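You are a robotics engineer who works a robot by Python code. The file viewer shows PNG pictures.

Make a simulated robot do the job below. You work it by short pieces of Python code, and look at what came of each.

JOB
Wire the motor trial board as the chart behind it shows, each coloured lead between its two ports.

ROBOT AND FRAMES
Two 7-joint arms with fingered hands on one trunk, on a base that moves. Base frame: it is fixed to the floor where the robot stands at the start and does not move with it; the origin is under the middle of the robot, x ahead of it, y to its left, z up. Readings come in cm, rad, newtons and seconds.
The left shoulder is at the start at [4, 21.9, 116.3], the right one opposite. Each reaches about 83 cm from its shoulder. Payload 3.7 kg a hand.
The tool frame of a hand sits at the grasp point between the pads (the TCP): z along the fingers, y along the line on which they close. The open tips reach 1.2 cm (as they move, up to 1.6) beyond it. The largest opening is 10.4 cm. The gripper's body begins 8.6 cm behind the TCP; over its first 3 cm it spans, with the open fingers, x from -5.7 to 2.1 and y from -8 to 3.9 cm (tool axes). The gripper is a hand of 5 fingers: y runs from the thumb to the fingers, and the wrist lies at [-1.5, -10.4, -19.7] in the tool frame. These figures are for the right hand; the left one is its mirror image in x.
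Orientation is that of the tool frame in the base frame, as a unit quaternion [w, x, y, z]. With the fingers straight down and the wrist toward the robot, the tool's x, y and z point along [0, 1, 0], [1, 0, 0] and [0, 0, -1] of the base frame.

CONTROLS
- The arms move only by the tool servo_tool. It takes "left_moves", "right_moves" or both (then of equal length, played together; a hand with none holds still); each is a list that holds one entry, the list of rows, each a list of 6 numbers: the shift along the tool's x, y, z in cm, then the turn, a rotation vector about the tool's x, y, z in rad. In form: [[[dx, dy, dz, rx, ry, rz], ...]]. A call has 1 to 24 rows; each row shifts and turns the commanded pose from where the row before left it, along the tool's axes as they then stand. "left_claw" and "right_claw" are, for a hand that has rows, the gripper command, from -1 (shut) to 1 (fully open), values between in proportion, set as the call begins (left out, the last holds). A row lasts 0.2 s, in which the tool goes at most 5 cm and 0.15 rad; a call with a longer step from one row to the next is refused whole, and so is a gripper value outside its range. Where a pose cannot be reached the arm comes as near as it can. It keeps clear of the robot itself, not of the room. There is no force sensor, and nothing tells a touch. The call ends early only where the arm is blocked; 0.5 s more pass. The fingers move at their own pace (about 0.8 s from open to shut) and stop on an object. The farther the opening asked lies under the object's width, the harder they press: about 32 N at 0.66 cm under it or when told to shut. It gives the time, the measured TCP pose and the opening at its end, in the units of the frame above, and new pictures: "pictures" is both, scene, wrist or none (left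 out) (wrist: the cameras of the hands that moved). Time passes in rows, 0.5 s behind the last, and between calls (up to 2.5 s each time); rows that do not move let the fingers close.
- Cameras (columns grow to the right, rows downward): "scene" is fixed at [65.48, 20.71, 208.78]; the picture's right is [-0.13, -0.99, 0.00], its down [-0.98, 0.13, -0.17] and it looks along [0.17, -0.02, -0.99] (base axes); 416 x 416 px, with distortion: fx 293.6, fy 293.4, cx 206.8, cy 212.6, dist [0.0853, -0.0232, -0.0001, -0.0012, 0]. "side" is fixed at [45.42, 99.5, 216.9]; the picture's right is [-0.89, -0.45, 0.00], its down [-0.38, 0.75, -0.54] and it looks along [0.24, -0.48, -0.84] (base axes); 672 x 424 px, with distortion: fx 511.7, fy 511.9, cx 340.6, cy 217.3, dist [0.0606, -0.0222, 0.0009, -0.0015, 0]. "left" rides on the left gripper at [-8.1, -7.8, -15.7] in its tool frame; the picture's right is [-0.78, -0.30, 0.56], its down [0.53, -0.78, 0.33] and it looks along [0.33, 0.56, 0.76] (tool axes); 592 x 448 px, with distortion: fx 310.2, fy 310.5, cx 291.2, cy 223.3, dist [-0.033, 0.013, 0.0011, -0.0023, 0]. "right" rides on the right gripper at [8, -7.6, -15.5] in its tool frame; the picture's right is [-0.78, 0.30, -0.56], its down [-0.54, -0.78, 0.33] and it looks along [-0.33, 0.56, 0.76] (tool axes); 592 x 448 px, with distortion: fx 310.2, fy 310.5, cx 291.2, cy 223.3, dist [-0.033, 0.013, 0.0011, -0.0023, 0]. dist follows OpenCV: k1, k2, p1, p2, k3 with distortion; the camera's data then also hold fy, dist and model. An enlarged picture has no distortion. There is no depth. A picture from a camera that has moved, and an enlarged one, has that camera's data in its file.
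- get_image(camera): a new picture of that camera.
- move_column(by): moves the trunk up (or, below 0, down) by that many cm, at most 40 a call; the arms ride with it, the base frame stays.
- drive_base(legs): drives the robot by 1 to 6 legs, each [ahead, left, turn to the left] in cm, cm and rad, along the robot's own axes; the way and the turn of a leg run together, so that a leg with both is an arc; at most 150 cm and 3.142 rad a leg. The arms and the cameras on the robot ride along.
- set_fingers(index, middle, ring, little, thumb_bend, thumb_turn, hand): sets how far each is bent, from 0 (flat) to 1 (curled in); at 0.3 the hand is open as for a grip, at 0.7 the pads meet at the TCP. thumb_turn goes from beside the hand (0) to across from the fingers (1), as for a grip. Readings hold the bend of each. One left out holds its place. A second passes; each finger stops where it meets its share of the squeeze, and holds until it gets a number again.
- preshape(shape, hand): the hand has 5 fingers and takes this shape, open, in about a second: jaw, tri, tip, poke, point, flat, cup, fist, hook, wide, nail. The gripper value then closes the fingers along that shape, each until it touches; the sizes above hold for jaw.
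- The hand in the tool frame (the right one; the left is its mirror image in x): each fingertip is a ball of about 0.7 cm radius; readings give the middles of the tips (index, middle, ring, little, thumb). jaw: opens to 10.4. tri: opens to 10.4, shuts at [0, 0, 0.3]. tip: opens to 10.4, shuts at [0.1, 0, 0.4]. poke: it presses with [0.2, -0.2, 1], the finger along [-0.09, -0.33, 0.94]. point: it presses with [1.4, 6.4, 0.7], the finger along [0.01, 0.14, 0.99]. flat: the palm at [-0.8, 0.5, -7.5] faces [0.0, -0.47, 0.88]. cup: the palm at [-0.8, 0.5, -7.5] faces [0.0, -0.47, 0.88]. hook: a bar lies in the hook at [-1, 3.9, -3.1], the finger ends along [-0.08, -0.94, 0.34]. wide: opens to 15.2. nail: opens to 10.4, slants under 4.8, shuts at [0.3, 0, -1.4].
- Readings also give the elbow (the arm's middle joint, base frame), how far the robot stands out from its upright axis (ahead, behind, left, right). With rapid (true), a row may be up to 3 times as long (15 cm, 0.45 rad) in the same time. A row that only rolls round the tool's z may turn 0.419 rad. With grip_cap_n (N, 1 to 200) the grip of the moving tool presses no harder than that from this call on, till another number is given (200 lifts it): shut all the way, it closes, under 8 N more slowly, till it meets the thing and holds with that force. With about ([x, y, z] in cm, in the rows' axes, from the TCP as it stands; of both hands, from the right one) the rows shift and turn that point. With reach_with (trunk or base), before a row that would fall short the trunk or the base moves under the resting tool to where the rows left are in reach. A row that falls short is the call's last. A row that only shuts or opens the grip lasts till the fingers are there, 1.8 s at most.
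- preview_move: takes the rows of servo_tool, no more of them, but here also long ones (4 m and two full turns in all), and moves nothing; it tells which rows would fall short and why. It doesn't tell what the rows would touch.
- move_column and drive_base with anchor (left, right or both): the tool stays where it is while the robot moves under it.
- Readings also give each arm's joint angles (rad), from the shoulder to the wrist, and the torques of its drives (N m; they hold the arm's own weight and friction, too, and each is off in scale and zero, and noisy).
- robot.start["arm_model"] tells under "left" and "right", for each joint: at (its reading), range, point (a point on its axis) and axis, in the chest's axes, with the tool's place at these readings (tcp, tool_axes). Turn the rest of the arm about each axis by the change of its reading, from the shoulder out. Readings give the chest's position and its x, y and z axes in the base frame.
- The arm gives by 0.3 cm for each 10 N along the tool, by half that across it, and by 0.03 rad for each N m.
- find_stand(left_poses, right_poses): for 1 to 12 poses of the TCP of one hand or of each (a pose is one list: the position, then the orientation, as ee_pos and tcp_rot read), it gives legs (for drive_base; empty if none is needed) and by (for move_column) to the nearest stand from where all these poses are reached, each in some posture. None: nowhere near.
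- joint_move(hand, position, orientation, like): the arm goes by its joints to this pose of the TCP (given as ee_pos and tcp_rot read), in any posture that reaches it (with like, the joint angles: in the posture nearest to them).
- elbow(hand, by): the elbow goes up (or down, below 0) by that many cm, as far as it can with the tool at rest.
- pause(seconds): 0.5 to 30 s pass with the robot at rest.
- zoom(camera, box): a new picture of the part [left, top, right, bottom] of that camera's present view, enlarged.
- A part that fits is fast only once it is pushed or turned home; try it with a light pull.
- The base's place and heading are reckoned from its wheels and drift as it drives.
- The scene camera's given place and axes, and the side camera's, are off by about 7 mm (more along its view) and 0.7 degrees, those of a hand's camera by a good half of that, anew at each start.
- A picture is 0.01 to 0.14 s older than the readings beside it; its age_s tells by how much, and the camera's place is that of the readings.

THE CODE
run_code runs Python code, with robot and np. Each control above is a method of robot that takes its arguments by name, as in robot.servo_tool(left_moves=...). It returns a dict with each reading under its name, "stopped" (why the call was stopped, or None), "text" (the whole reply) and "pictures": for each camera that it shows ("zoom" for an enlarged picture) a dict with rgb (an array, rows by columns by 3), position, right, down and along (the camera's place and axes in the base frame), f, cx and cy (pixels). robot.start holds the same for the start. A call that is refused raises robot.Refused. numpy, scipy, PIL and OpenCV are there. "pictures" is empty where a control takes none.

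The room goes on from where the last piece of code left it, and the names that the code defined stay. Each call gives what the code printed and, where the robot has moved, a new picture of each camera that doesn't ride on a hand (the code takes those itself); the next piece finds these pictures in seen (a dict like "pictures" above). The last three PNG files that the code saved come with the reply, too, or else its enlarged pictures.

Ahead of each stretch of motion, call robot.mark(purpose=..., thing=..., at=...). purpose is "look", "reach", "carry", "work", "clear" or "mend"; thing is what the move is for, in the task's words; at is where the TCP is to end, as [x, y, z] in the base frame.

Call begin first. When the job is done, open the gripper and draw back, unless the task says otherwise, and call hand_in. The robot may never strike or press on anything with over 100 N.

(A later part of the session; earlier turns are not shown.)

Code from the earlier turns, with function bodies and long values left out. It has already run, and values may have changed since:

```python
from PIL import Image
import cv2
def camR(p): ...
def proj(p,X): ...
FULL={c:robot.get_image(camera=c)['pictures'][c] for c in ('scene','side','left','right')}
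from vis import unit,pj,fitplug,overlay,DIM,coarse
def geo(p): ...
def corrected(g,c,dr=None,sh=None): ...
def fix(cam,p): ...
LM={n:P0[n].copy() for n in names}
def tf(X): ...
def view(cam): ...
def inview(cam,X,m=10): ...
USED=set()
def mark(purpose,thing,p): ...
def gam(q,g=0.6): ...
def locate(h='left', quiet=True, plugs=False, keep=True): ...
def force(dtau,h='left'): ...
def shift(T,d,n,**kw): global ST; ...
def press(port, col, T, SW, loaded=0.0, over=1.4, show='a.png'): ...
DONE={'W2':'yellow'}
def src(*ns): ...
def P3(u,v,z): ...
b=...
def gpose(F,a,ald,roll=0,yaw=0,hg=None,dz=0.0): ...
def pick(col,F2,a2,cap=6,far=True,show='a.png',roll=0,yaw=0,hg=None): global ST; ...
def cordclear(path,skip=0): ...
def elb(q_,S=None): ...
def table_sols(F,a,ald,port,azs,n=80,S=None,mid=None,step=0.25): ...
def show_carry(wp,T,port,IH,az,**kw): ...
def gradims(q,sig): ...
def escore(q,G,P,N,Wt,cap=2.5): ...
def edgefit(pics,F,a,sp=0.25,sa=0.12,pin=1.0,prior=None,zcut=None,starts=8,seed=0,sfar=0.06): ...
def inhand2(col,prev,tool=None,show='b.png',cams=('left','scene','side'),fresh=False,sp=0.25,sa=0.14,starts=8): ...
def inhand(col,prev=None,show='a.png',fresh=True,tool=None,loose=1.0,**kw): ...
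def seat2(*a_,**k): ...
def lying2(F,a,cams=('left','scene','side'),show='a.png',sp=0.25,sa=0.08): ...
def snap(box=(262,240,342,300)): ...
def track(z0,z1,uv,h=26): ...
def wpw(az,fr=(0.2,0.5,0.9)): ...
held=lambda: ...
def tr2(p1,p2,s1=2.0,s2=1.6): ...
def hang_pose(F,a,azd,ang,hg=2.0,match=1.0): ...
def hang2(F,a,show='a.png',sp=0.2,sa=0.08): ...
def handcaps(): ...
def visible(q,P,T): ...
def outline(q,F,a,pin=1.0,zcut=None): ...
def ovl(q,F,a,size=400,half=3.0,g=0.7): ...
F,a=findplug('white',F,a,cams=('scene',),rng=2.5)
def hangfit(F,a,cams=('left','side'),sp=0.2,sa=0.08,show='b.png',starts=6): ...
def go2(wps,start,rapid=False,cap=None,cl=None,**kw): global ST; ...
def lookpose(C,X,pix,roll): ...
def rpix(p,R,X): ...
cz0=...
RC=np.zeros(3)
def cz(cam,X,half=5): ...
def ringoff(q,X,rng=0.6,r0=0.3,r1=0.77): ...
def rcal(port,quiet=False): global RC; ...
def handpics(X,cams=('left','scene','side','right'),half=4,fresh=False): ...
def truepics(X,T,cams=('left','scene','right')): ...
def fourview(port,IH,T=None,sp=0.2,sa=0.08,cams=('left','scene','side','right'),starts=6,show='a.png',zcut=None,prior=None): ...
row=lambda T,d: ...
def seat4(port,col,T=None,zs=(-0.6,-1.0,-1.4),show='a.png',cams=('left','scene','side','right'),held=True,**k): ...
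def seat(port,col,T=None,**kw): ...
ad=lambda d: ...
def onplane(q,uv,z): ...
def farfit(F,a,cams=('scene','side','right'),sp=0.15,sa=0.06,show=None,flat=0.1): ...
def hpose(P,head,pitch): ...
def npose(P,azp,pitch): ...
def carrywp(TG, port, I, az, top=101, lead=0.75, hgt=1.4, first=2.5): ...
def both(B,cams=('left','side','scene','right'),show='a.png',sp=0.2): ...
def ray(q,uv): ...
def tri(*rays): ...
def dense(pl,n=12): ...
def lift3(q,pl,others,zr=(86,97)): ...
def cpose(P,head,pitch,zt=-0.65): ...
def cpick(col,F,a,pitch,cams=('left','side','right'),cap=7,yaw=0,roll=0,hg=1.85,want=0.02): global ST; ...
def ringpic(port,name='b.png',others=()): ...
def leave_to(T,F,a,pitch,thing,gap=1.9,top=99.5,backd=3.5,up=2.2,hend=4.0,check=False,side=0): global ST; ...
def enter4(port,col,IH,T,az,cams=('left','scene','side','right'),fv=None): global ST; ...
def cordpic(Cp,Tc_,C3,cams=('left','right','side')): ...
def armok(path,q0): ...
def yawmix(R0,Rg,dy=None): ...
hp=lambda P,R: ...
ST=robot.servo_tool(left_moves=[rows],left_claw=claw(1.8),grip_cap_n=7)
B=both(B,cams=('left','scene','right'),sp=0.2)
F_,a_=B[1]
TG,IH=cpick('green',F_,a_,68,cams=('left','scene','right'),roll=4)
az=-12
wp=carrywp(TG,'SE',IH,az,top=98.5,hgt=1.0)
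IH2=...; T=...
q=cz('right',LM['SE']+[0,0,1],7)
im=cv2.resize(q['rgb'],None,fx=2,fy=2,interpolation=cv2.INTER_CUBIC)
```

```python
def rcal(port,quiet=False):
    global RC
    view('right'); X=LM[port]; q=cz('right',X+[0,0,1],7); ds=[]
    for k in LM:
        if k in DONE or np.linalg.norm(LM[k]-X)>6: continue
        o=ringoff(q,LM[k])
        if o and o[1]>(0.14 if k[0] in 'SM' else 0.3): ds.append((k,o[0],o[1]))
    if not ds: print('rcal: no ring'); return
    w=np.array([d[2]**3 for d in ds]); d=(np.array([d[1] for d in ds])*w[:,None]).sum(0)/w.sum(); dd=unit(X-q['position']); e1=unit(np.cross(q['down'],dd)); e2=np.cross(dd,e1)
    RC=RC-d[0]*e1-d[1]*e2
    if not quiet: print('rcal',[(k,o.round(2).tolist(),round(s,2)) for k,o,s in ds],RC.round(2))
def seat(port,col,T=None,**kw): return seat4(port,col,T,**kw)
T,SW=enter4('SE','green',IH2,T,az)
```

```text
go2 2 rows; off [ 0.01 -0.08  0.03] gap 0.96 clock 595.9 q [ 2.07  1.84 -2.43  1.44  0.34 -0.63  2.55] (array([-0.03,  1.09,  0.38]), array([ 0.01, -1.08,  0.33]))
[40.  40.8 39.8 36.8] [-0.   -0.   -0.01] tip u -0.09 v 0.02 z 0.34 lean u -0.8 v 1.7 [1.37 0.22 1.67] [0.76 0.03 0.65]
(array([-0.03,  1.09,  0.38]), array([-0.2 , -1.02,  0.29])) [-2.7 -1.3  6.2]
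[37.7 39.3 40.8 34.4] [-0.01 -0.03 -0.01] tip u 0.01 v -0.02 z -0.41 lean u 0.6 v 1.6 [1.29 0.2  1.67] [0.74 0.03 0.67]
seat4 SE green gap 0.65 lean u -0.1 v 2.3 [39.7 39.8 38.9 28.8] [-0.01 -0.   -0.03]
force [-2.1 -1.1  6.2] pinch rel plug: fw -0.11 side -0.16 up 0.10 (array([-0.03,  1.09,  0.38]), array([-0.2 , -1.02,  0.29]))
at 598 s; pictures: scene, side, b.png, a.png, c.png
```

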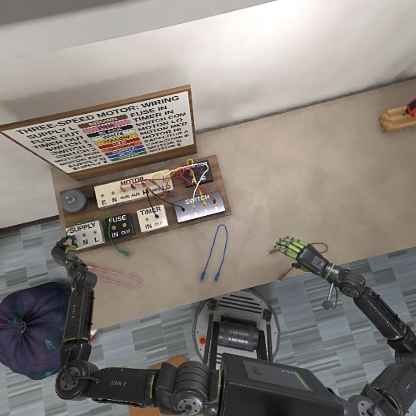

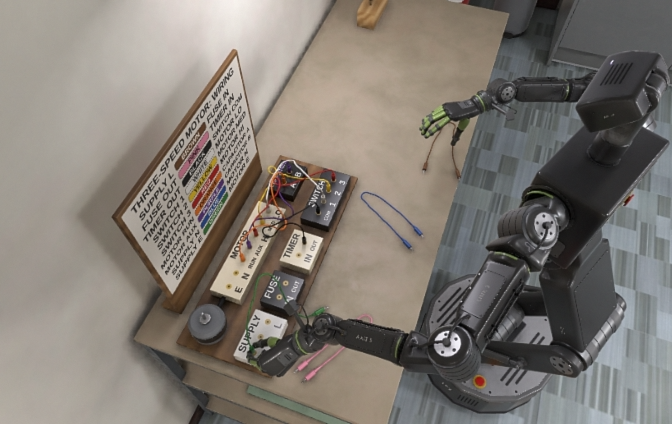

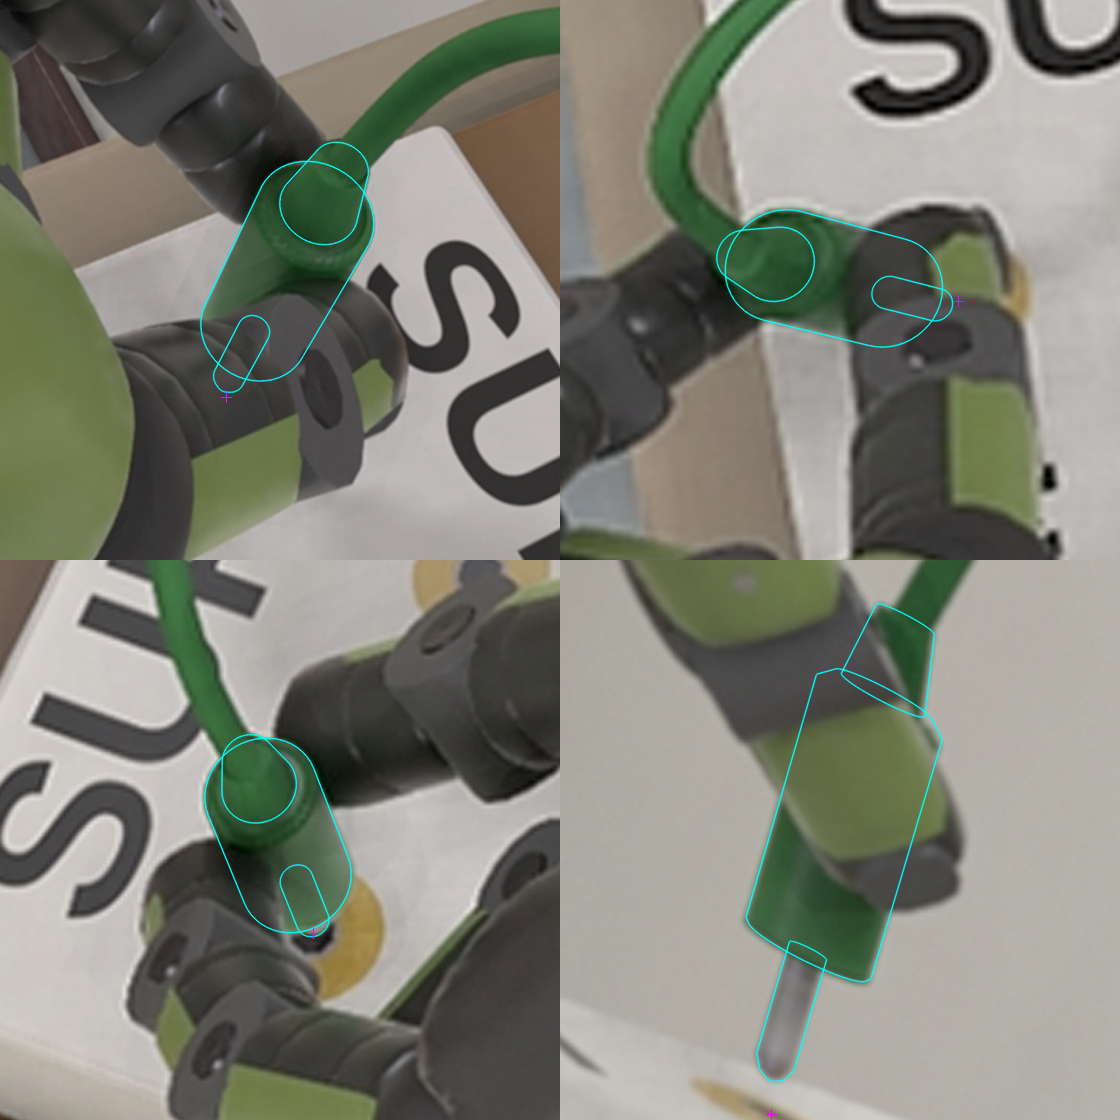

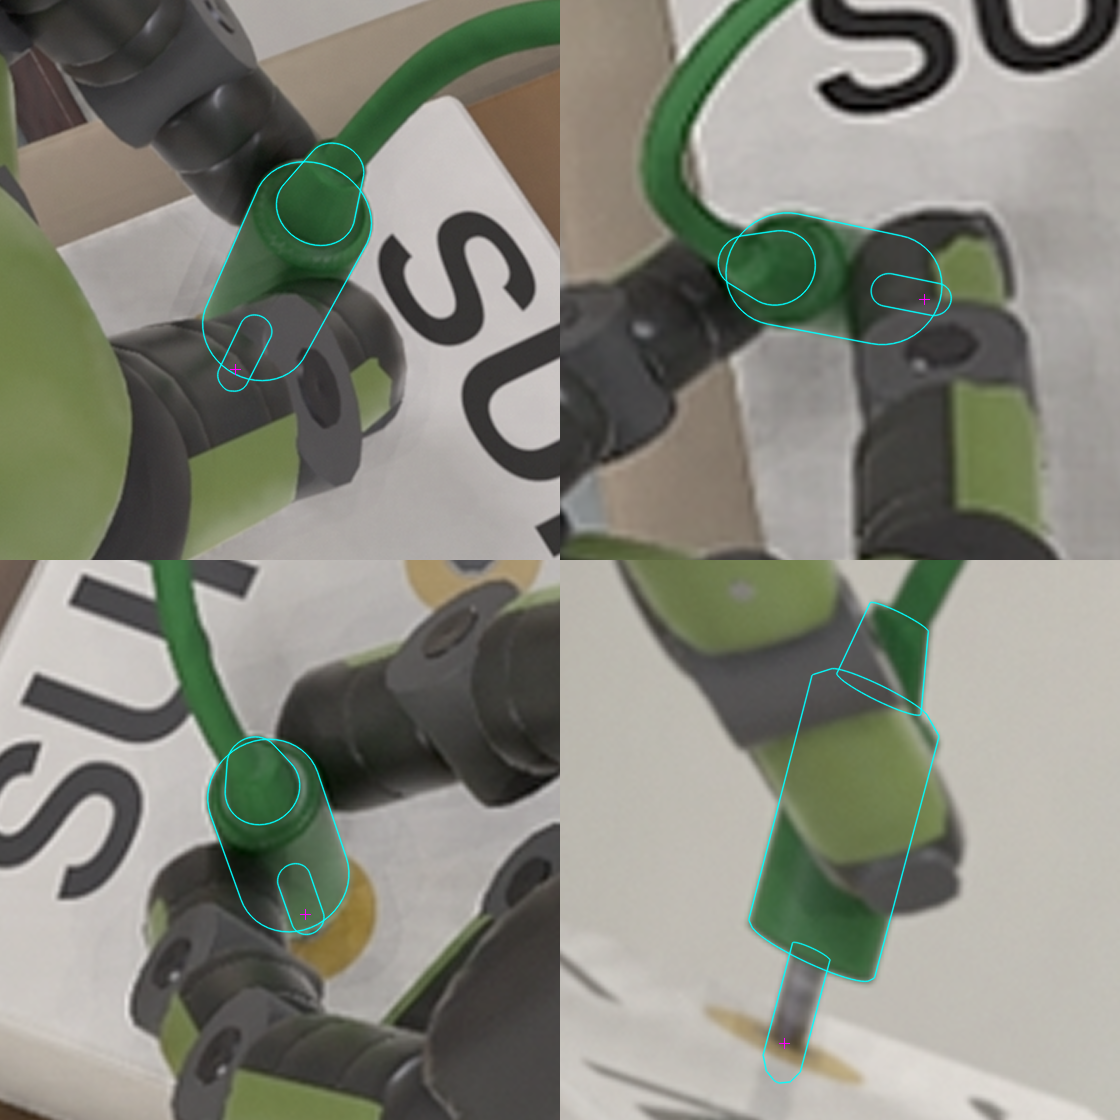

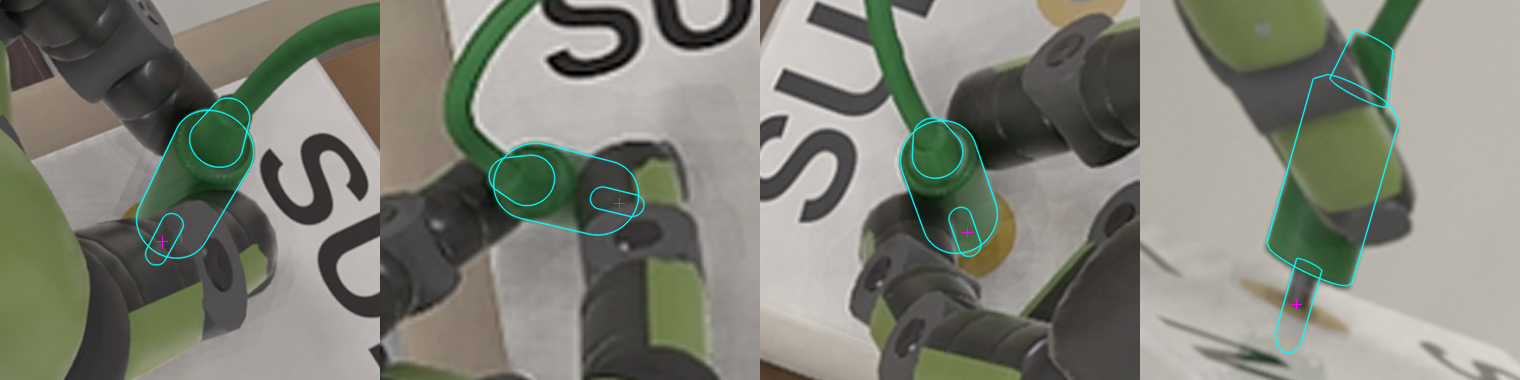

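```python
def homepull(port,col,T,SW,over=1.85):
    X=LM[port]; T,SW,load=press(port,col,T,SW,0.3,over,show='a.png'); im0=ringpic(port,None); Image.fromarray(im0).save('b.png')
    assert SW[0][2]-X[2]<0.17,'not home'
    mark('work','light pull on the '+col+' plug',T[0]+[0,0,0.1]); tq=np.array(ST['left_joint torques']); shift(T,[0,0,load+0.3],3); print('pull',force(np.array(ST['left_joint torques'])-tq))
    T=locate(keep=False); SW=seat4(port,col,T,zs=(-1.1,-1.42),show=None); Image.fromarray(np.hstack([im0,ringpic(port,None)])).save('b.png')
    assert SW[0][2]-X[2]<0.2,'came loose'
    USED.add(port); DONE[port]=col; return T
T=homepull('SE','green',T,SW)
view('scene'); view('side'); rcal('FO'); F_,a_,im=farfit(*B[0],cams=('scene','right'),sp=0.9,sa=0.2,flat=0.3,show=None)
Image.fromarray(np.hstack([cv2.resize(gam(cz('scene',P3(90,48,89),17),0.7)['rgb'],(760,760)),np.vstack([im[:,:380],im[:,380:]])])).save('c.png')
```

```text
locate ['SN', 'SL'] corr [-0.01  0.02  0.08] sd [0.04 0.01 0.07] res 0.7
seat4 SE green gap -0.04 lean u 0.2 v 0.9 [36.2 34.6 32.5 18.9] [-0.01  0.02 -0.01]
force [-0.7  2.2 18.2] load 0.96 pinch rel plug: fw -0.24 side -0.20 up -0.32
pull [  8.8  -3.3 -27.9]
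locate ['SN', 'SL'] corr [-0.06 -0.05 -0.06] sd [0.04 0.01 0.07] res 0.3
seat4 SE green gap -0.07 lean u -0.8 v -0.5 [33.2 35.3 34.3 28.5] [ 0.01 -0.01 -0.03]
rcal [('FI', [0.01, 0.06], 0.55), ('FO', [0.02, 0.06], 0.61)] [-0.09 -0.01 -0.22]
farfit u,v [79.55 43.15] rest -0.00 az -128.9 tilt 1.2 [58.  51.9]
at 600 s; pictures: scene, side, a.png, b.png, c.png
```

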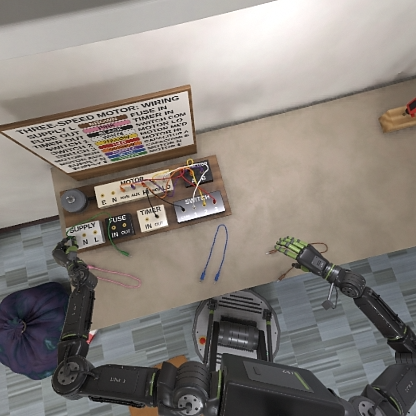

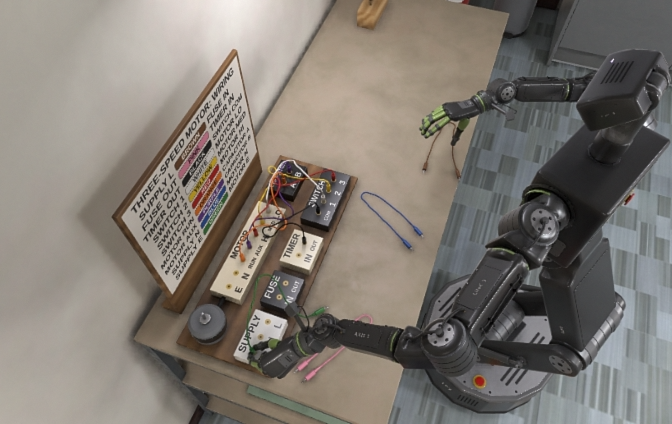

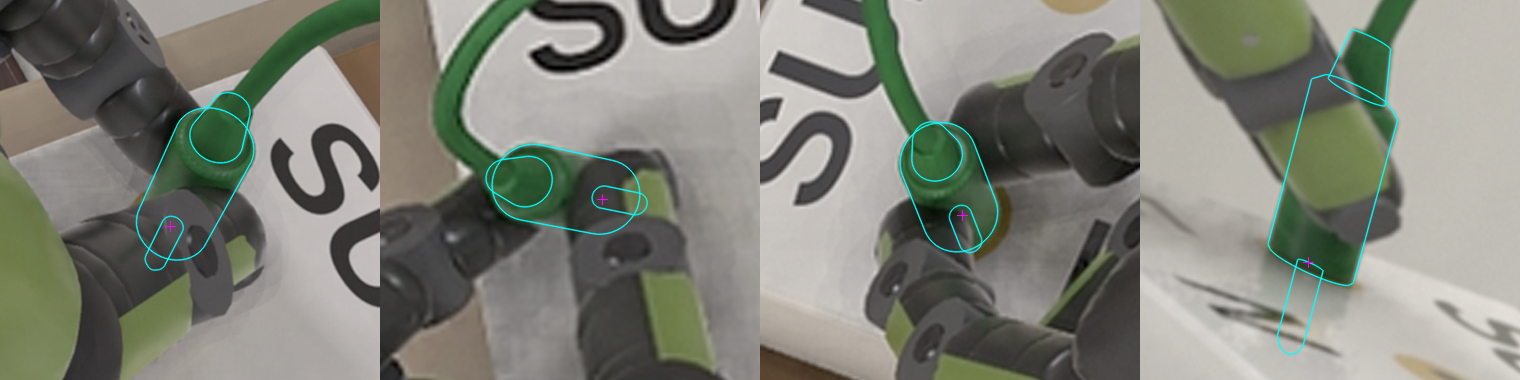

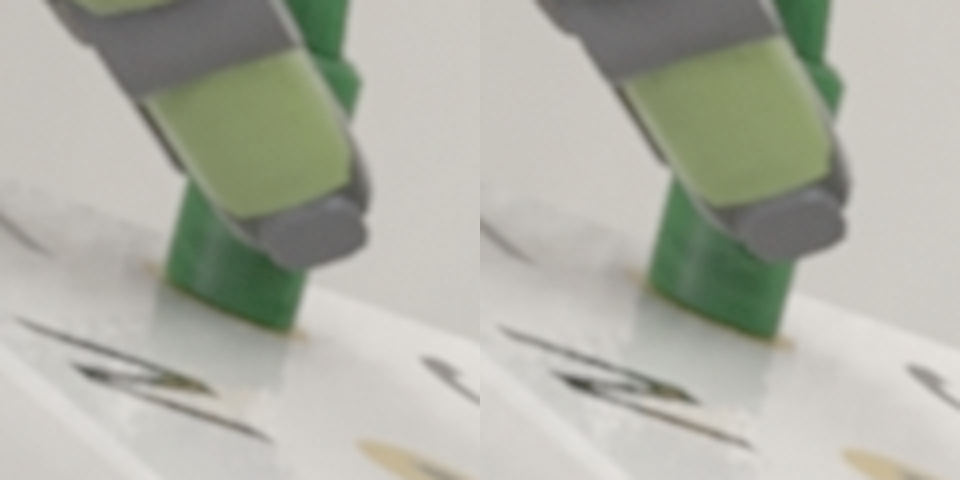

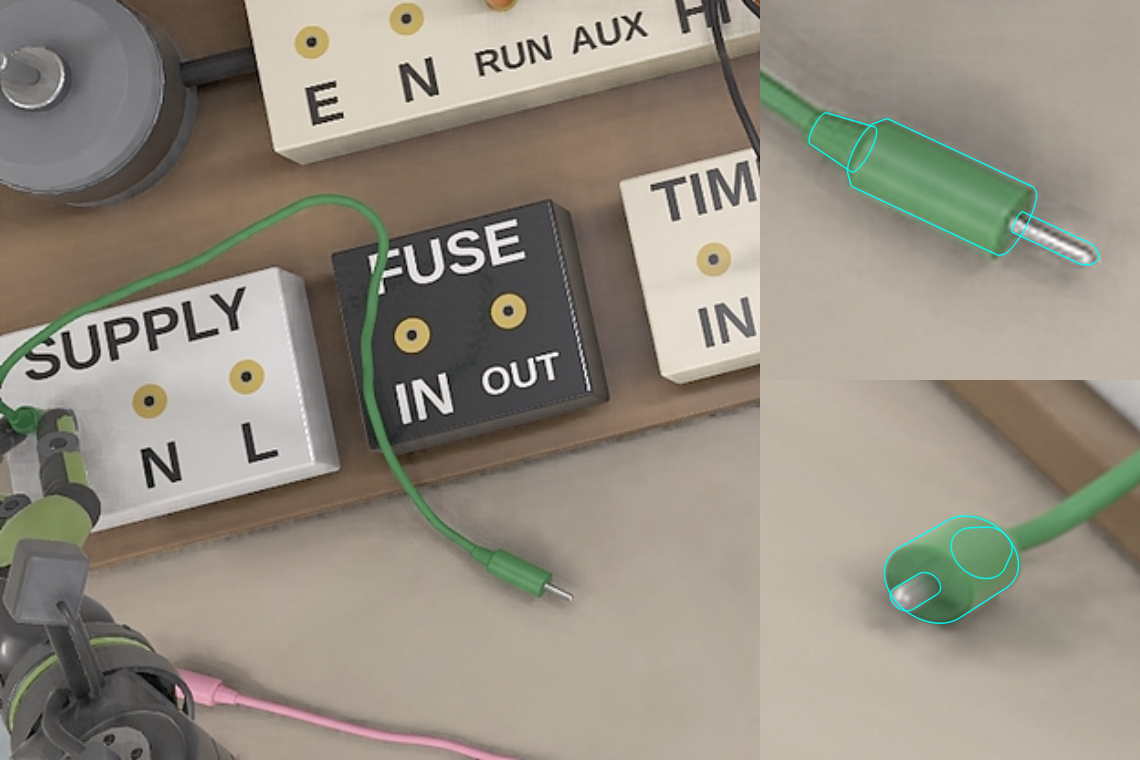

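```python
def autotrace(col,P0,P1=None,cams=('scene','side','right'),Xc=None,half=17): pass
Xg=P3(90,48,89); qs2=cz('scene',Xg,17); qs1=cz('side',Xg,15); qs3=cz('right',Xg,13)
Image.fromarray(np.hstack([cv2.resize(gam(qs1,0.75)['rgb'],None,fx=1.5,fy=1.5,interpolation=cv2.INTER_CUBIC),cv2.resize(gam(qs3,0.75)['rgb'],None,fx=1.5,fy=1.5,interpolation=cv2.INTER_CUBIC)[:633]])).save('a.png')
pl_sc=np.array([(10,365),(60,318),(120,294),(180,270),(240,236),(290,208),(325,199),(360,206),(381,228),(383,255),(374,300),(367,350),(370,400),(385,450),(408,487),(438,525),(475,552)])/(760/416)
def lift3c(q,pl,others,col,zr=(85.9,99)):
    D=[(q2,cv2.distanceTransform((~(colmask(q2['rgb'],col)>0)).astype(np.uint8),cv2.DIST_L2,3)) for q2 in others]; out=[]
    for uv in pl:
        P=np.array([onplane(q,uv,z_) for z_ in np.arange(*zr,0.05)]); c=0
        for q2,Dm in D:
            ppc=q2['f']/((P[0]-q2['position'])@camR(q2)[:,2]); ij=np.clip(pj(q2,P).round().astype(int),0,np.array(Dm.shape[::-1])-1); c=c+np.minimum(Dm[ij[:,1],ij[:,0]]/ppc,0.8)**2
        c=cv2.GaussianBlur(c[:,None].astype(np.float32),(0,0),3)[:,0]; out.append(np.r_[P[c.argmin()],np.sqrt(c.min())])
    return np.array(out)
C3=lift3c(qs2,pl_sc,[qs1,qs3],'green')
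for c in C3: print(tf(c[:3]).round(1),c[2].round(2),c[3].round(2))
```

```text
[92.6 59.5] 98.35 0.06
[93.8 57. ] 98.95 0.42
[94.2 54.4] 98.95 0.37
[95.4 53.1] 95.55 0.02
[95.3 49.3] 98.95 0.02
[96.  47.1] 98.7 0.06
[96.1 45.7] 98.55 0.04
[95.4 44.4] 98.5 0.03
[94.4 43.8] 98.3 0.08
[93.3 44. ] 98.2 0.07
[91.6 44.7] 98.05 0.08
[90. 46.] 96.15 0.02
[88.4 47.1] 93.35 0.02
[86.6 47.8] 90.4 0.8
[85.1 47.7] 88.45 0.03
[83.3 47.2] 86.7 0.02
[81.7 45.9] 86.45 0.01
at 600 s; pictures: a.png
```

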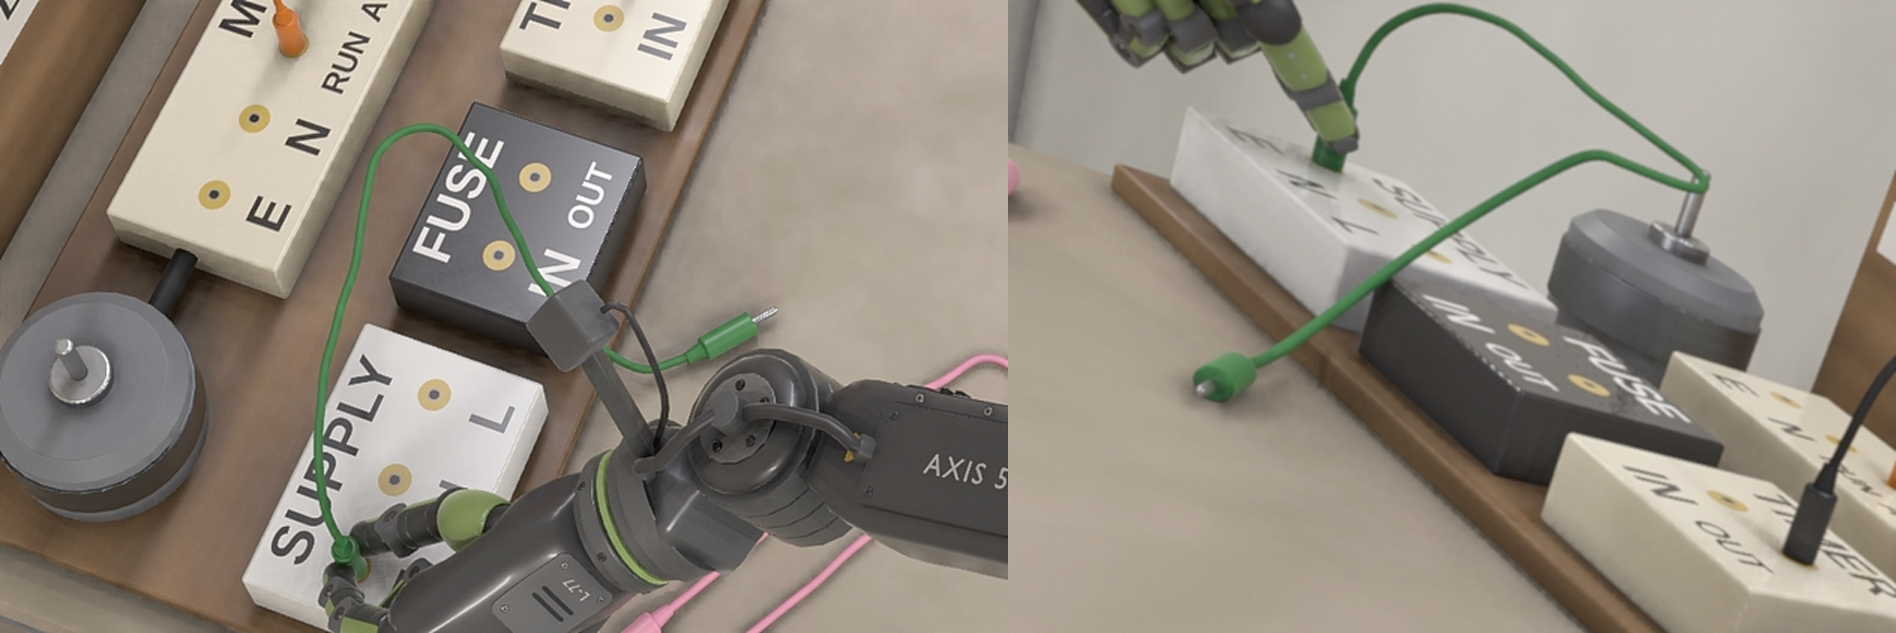

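```python
import inspect, types
fns=[k for k,v in globals().items() if isinstance(v,types.FunctionType)]
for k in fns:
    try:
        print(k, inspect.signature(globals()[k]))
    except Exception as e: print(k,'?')
```

```text
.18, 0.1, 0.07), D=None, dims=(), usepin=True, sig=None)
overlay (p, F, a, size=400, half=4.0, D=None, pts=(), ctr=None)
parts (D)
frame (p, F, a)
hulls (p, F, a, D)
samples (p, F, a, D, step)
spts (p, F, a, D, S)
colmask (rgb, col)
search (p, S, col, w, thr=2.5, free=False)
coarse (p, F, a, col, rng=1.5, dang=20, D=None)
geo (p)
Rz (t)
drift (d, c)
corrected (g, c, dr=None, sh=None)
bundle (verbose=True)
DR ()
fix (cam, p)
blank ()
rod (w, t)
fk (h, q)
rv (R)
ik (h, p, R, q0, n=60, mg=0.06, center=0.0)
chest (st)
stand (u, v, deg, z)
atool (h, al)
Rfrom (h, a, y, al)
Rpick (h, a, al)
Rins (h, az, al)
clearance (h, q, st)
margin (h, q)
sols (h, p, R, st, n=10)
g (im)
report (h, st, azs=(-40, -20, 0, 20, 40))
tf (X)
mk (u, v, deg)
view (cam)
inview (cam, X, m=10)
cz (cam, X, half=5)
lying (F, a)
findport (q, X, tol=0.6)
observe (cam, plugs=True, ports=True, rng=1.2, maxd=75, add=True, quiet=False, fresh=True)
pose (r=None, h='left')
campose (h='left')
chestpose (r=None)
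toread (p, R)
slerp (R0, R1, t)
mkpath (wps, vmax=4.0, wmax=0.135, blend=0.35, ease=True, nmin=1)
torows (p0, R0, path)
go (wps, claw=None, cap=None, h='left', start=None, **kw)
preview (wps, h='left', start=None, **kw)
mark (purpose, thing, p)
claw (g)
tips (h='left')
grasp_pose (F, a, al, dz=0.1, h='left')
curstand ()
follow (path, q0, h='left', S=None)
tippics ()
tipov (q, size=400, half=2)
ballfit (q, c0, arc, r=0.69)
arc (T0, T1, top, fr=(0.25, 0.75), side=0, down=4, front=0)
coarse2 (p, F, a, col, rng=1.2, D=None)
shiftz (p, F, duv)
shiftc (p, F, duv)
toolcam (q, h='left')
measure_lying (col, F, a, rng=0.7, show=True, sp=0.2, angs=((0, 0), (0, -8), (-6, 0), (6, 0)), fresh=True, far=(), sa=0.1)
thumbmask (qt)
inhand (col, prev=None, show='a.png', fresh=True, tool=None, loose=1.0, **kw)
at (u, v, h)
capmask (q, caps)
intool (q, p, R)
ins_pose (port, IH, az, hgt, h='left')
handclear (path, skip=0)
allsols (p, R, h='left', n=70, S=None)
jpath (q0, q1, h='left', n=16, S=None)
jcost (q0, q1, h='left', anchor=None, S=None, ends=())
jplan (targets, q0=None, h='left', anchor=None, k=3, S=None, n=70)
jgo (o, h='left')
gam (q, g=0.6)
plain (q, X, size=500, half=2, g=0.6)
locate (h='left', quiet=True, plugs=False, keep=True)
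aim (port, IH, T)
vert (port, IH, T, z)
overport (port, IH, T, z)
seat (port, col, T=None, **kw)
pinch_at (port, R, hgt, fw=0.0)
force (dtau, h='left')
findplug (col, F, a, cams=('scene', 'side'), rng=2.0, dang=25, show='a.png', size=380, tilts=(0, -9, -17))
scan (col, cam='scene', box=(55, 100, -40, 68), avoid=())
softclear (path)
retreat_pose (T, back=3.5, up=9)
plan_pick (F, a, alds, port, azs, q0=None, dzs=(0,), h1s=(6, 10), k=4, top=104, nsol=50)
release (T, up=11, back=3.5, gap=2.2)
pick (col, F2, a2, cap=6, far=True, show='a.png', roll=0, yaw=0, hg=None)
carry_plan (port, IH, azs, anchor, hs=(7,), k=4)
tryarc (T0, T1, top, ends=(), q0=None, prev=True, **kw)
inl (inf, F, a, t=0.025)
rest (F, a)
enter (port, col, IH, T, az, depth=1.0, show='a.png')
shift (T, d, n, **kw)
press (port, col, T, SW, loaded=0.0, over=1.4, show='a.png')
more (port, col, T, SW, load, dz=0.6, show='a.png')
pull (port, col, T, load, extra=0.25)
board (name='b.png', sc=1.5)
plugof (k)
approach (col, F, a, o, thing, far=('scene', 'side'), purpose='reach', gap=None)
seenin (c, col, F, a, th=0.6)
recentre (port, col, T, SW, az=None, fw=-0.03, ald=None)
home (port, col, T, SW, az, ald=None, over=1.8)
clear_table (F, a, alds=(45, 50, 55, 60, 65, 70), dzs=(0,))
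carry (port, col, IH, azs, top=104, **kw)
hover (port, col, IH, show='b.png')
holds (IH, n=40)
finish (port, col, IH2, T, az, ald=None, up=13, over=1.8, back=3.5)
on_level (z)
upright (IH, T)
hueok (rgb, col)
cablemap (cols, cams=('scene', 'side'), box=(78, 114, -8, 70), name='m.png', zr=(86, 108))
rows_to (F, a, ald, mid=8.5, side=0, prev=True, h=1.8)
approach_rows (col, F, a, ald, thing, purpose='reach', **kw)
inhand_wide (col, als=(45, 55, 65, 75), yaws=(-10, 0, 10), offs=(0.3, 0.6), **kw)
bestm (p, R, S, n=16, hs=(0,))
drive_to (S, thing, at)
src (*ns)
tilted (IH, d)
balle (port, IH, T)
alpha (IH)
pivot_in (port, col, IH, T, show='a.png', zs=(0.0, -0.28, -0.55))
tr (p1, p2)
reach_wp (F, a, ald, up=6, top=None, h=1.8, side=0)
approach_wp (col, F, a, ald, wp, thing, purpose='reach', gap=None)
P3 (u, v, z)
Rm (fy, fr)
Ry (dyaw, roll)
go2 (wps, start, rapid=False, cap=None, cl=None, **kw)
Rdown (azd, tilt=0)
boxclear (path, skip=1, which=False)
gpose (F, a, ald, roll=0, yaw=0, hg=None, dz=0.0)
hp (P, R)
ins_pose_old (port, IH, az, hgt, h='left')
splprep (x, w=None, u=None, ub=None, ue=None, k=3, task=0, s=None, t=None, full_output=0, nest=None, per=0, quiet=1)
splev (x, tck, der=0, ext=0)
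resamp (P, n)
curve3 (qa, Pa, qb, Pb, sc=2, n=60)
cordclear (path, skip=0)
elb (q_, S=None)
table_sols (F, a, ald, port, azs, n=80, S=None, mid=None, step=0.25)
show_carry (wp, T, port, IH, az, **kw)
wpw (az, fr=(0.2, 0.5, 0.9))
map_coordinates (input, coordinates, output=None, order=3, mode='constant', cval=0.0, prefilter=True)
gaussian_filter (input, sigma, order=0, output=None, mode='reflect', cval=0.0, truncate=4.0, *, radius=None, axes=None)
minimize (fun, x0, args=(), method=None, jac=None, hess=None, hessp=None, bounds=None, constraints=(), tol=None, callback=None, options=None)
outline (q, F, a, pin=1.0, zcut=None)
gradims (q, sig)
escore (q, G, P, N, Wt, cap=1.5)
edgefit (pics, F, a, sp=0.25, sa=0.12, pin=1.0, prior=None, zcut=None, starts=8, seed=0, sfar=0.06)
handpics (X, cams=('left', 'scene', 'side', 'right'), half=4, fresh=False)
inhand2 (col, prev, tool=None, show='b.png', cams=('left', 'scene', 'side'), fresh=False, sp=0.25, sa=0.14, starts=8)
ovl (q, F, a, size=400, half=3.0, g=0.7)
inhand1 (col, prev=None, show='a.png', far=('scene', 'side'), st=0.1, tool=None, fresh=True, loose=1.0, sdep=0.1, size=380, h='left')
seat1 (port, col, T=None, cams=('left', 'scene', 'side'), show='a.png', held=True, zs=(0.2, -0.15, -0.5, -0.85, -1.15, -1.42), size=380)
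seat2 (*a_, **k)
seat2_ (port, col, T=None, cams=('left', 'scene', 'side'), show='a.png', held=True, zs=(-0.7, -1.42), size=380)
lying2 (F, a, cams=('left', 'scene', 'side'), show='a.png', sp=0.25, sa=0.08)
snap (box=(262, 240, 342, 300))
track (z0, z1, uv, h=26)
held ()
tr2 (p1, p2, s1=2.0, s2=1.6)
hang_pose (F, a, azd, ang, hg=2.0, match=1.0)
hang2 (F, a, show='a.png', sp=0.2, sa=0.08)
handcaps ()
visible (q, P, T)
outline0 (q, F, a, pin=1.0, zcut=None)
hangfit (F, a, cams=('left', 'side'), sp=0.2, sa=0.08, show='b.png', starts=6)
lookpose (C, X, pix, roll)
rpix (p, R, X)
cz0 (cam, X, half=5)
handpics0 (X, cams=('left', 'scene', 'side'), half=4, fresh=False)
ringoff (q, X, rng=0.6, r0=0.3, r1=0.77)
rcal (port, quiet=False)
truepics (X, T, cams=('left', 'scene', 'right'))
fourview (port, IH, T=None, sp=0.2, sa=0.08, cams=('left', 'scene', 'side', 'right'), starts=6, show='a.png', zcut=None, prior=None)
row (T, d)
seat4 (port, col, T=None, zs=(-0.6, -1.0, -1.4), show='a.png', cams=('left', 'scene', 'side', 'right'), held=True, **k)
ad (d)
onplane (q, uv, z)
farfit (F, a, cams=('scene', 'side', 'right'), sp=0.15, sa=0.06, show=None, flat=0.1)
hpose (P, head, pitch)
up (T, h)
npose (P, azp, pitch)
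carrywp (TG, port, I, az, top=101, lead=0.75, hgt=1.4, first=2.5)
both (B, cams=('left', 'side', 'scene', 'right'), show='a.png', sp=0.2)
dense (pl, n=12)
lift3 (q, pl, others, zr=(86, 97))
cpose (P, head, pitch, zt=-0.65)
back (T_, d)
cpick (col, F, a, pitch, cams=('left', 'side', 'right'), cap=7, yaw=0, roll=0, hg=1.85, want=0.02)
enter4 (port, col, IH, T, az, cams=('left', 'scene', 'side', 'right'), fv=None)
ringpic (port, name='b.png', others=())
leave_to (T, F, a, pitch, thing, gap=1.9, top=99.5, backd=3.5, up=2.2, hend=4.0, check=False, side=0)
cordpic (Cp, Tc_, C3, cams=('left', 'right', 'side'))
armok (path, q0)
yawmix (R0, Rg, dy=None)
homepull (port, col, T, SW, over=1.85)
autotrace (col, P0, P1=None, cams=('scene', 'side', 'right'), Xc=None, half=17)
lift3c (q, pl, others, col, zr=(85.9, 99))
at 600 s; pictures: none, as the robot has not moved
```

```python
from PIL import Image
import cv2
qs={c:view(c) for c in ('scene','side','left','right')}
def crop(q,box,s):
    im=Image.fromarray(q['rgb']).crop(box); return im.resize((int(im.width*s),int(im.height*s)),Image.LANCZOS)
a=cz('scene',P3(82,45,90),28); b=cz('side',P3(82,45,90),28)
Image.fromarray(np.hstack([cv2.resize(a['rgb'],(750,750)),cv2.resize(b['rgb'],(750,750))])).save('a.png')
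Image.fromarray(np.hstack([qs['left']['rgb'],qs['right']['rgb']])).save('b.png')
print(a['rgb'].shape,b['rgb'].shape)
```

```text
Traceback (most recent call last):
  File "code295", line 6, in <module>
    a=cz('scene',P3(82,45,90),28); b=cz('side',P3(82,45,90),28)
  File "code222", line 5, in cz
    q=cz0(cam,X,half)
  File "code295", line 5, in crop
    im=Image.fromarray(q['rgb']).crop(box); return im.resize((int(im.width*s),int(im.height*s)),Image.LANCZOS)
                       ~^^^^^^^
TypeError: string indices must be integers, not 'str'
at 600 s; pictures: none, as the robot has not moved
```

```python
import dis
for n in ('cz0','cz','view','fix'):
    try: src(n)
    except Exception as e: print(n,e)
dis.dis(cz0)
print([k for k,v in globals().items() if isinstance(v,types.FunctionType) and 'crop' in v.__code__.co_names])
```

```text
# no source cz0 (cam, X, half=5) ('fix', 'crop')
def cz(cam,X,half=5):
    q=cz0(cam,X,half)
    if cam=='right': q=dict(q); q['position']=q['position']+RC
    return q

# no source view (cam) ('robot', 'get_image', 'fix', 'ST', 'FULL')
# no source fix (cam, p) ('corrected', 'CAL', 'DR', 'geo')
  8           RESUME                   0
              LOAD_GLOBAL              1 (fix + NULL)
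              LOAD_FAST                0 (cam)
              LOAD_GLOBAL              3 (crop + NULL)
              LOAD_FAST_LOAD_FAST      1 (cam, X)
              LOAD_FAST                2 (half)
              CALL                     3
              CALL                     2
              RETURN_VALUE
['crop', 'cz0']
at 600 s; pictures: none, as the robot has not moved
```

```python
import gc
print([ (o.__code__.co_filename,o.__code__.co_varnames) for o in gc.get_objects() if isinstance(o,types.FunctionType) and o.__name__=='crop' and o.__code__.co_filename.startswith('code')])
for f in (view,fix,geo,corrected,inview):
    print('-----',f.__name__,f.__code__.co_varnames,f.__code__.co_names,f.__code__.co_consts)
dis.dis(view); dis.dis(fix); dis.dis(inview)
print(type(FULL),[(k,list(v.keys())) for k,v in FULL.items()])
```

```text
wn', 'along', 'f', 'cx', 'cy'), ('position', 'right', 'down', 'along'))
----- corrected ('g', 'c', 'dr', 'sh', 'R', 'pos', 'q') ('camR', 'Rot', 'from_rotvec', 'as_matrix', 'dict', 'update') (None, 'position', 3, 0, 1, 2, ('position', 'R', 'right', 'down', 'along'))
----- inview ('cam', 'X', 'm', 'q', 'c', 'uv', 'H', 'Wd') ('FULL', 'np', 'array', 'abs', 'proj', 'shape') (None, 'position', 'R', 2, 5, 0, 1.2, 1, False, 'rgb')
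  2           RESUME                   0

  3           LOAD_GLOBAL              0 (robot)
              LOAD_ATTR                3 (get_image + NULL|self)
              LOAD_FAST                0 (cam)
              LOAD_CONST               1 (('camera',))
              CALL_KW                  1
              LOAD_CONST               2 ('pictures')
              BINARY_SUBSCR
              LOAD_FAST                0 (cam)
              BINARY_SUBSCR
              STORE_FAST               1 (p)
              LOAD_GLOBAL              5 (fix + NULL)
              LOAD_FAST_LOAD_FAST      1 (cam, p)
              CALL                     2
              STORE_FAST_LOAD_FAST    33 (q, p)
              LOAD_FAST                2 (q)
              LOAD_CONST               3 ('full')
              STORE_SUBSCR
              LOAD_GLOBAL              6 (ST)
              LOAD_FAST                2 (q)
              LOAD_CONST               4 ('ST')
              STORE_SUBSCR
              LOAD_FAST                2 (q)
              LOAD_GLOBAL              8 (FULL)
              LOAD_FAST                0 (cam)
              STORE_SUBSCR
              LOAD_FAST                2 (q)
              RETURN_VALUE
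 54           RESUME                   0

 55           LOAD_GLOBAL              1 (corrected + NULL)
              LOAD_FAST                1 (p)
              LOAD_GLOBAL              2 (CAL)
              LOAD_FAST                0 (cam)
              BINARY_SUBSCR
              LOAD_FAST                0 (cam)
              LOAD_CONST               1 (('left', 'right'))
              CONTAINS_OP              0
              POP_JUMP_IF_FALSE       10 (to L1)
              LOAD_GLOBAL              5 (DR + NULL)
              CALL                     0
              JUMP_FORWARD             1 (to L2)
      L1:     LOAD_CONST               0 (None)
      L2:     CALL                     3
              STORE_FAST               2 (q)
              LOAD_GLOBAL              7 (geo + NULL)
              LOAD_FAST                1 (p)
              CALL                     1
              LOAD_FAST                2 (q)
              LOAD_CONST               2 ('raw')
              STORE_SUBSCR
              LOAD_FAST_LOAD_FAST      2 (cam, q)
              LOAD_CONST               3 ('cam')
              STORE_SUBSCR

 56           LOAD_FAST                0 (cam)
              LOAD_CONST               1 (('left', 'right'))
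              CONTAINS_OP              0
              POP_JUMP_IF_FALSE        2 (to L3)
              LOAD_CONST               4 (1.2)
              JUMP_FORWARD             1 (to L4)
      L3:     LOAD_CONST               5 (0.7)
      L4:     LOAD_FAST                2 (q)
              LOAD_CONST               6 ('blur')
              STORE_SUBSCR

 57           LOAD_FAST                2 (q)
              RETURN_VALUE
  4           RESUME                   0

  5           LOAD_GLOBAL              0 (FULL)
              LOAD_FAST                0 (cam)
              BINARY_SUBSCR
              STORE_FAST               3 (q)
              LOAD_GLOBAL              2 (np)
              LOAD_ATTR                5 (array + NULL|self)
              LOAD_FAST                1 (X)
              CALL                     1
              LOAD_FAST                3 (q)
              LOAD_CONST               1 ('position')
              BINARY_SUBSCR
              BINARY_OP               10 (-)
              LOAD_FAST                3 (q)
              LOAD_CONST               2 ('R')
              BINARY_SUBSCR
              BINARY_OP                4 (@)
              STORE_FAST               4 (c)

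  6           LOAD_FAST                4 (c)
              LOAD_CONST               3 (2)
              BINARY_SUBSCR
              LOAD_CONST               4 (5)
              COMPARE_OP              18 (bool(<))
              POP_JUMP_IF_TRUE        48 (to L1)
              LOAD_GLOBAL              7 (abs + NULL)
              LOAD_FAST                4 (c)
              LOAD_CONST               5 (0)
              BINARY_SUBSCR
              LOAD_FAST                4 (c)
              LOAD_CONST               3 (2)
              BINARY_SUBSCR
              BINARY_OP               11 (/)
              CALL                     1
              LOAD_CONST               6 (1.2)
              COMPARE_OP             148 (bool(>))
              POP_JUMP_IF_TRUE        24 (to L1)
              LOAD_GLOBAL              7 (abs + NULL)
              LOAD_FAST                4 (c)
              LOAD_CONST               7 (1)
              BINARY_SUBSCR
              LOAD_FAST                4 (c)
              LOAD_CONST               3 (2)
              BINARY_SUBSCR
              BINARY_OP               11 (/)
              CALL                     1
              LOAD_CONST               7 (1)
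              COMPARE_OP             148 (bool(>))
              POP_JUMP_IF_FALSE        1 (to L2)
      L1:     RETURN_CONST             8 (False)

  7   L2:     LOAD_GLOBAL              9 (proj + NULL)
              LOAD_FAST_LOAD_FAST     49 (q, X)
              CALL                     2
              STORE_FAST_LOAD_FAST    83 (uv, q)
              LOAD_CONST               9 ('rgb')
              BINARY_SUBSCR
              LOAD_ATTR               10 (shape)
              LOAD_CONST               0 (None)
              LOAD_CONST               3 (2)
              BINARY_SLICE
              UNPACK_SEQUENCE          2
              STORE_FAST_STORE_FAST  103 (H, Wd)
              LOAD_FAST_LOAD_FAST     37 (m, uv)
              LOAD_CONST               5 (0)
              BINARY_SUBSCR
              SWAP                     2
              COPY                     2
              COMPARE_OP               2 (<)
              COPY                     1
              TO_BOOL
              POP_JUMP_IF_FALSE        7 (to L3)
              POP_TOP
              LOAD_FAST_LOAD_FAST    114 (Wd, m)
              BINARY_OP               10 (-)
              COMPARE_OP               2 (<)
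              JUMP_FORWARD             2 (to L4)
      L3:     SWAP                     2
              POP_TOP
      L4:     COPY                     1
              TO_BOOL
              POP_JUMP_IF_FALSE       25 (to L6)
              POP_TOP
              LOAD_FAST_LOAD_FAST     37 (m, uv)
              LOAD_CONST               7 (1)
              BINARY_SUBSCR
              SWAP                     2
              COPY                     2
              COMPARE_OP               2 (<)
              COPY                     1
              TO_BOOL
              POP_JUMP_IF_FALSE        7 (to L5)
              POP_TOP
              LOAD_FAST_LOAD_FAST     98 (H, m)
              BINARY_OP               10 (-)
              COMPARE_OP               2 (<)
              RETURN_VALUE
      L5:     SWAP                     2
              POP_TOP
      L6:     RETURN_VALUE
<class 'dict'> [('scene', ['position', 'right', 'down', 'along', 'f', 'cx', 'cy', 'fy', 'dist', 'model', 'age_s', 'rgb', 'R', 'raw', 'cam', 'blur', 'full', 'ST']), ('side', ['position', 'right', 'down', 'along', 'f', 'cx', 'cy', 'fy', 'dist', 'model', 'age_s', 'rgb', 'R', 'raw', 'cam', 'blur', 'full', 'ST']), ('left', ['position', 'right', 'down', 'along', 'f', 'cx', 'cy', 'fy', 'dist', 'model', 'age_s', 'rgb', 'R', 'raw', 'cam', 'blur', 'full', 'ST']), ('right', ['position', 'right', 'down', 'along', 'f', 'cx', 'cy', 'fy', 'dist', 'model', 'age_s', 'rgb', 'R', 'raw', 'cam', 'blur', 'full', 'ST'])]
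at 600 s; pictures: none, as the robot has not moved
```

```python
def crop(cam,X,half=5):
    q=FULL[cam]; X=np.array(X,float); uv=proj(q,X); d=np.linalg.norm(X-q['position']); z=(X-q['position'])@q['R'][:,2]
    r=max(half*q['f']/d*(d/z)**1.3,10); H,Wd=q['rgb'].shape[:2]; r=min(r,H/2-1)
    cx=np.clip(uv[0],r,Wd-r); cy=np.clip(uv[1],r,H-r); l,t=int(round(cx-r)),int(round(cy-r)); n=int(round(2*r))
    l=min(l,Wd-n); t=min(t,H-n)
    return robot.zoom(camera=cam,box=[max(l,0),max(t,0),l+n,t+n])['pictures']['zoom']
for c in ('scene','side','left','right'):
    q=cz(c,LM['SE'],4); print(c,q['rgb'].shape,round(q['f'],1),q['cx'],q['cy'],pj(q,LM['SE'][None]),q['f']/((LM['SE']-q['position'])@camR(q)[:,2]))
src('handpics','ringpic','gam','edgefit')
a=cz('scene',P3(82,45,90),28); b=cz('side',P3(82,45,90),28)
Image.fromarray(np.hstack([cv2.resize(a['rgb'],(750,750)),cv2.resize(b['rgb'],(750,750))])).save('a.png')
Image.fromarray(np.hstack([qs['left']['rgb'],qs['right']['rgb']])).save('b.png')
print(a['rgb'].shape,b['rgb'].shape)
```

```text
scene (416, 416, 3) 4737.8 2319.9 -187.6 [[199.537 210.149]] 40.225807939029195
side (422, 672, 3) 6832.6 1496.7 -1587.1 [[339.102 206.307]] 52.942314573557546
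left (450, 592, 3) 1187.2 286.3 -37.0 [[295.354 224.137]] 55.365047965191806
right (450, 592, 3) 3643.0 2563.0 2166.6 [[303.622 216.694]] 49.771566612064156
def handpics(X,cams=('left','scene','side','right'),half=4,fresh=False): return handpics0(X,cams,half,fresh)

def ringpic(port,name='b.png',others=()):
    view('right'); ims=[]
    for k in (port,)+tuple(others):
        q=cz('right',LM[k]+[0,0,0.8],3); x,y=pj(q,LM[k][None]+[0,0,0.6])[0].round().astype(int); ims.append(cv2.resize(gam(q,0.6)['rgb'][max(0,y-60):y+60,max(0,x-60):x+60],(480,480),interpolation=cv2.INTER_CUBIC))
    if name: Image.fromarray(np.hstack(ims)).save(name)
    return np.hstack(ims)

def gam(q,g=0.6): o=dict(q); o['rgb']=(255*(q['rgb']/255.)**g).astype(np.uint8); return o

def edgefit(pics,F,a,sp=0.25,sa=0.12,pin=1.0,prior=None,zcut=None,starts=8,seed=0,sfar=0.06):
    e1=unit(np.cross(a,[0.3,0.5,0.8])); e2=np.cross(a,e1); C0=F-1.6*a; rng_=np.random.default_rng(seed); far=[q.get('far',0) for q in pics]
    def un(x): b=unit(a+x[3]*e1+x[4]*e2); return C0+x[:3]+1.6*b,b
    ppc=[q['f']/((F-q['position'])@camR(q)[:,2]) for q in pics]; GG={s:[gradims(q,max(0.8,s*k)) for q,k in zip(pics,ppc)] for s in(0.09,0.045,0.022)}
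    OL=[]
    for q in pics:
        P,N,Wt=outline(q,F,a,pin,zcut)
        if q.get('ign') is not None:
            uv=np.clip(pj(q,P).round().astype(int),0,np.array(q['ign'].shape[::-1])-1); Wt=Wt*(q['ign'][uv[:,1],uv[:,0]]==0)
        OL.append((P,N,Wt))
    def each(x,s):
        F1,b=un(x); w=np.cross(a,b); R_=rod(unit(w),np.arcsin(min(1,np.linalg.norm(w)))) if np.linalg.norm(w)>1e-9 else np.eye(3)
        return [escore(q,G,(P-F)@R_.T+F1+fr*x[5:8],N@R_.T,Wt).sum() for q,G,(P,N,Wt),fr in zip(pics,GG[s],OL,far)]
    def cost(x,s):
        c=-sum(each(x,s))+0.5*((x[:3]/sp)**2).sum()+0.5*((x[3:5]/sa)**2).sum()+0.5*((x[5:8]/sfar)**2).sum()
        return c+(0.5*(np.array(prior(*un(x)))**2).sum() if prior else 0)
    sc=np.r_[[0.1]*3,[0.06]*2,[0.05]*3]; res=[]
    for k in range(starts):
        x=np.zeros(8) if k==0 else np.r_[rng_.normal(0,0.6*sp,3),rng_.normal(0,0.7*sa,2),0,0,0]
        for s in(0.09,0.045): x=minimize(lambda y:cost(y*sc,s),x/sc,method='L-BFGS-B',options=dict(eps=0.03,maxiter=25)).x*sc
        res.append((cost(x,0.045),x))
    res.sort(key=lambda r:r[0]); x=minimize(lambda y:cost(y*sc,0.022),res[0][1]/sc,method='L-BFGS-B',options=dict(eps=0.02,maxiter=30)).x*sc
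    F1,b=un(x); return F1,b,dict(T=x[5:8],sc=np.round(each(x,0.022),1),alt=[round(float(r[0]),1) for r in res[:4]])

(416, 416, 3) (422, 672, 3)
at 600 s; pictures: a.png, b.png
```

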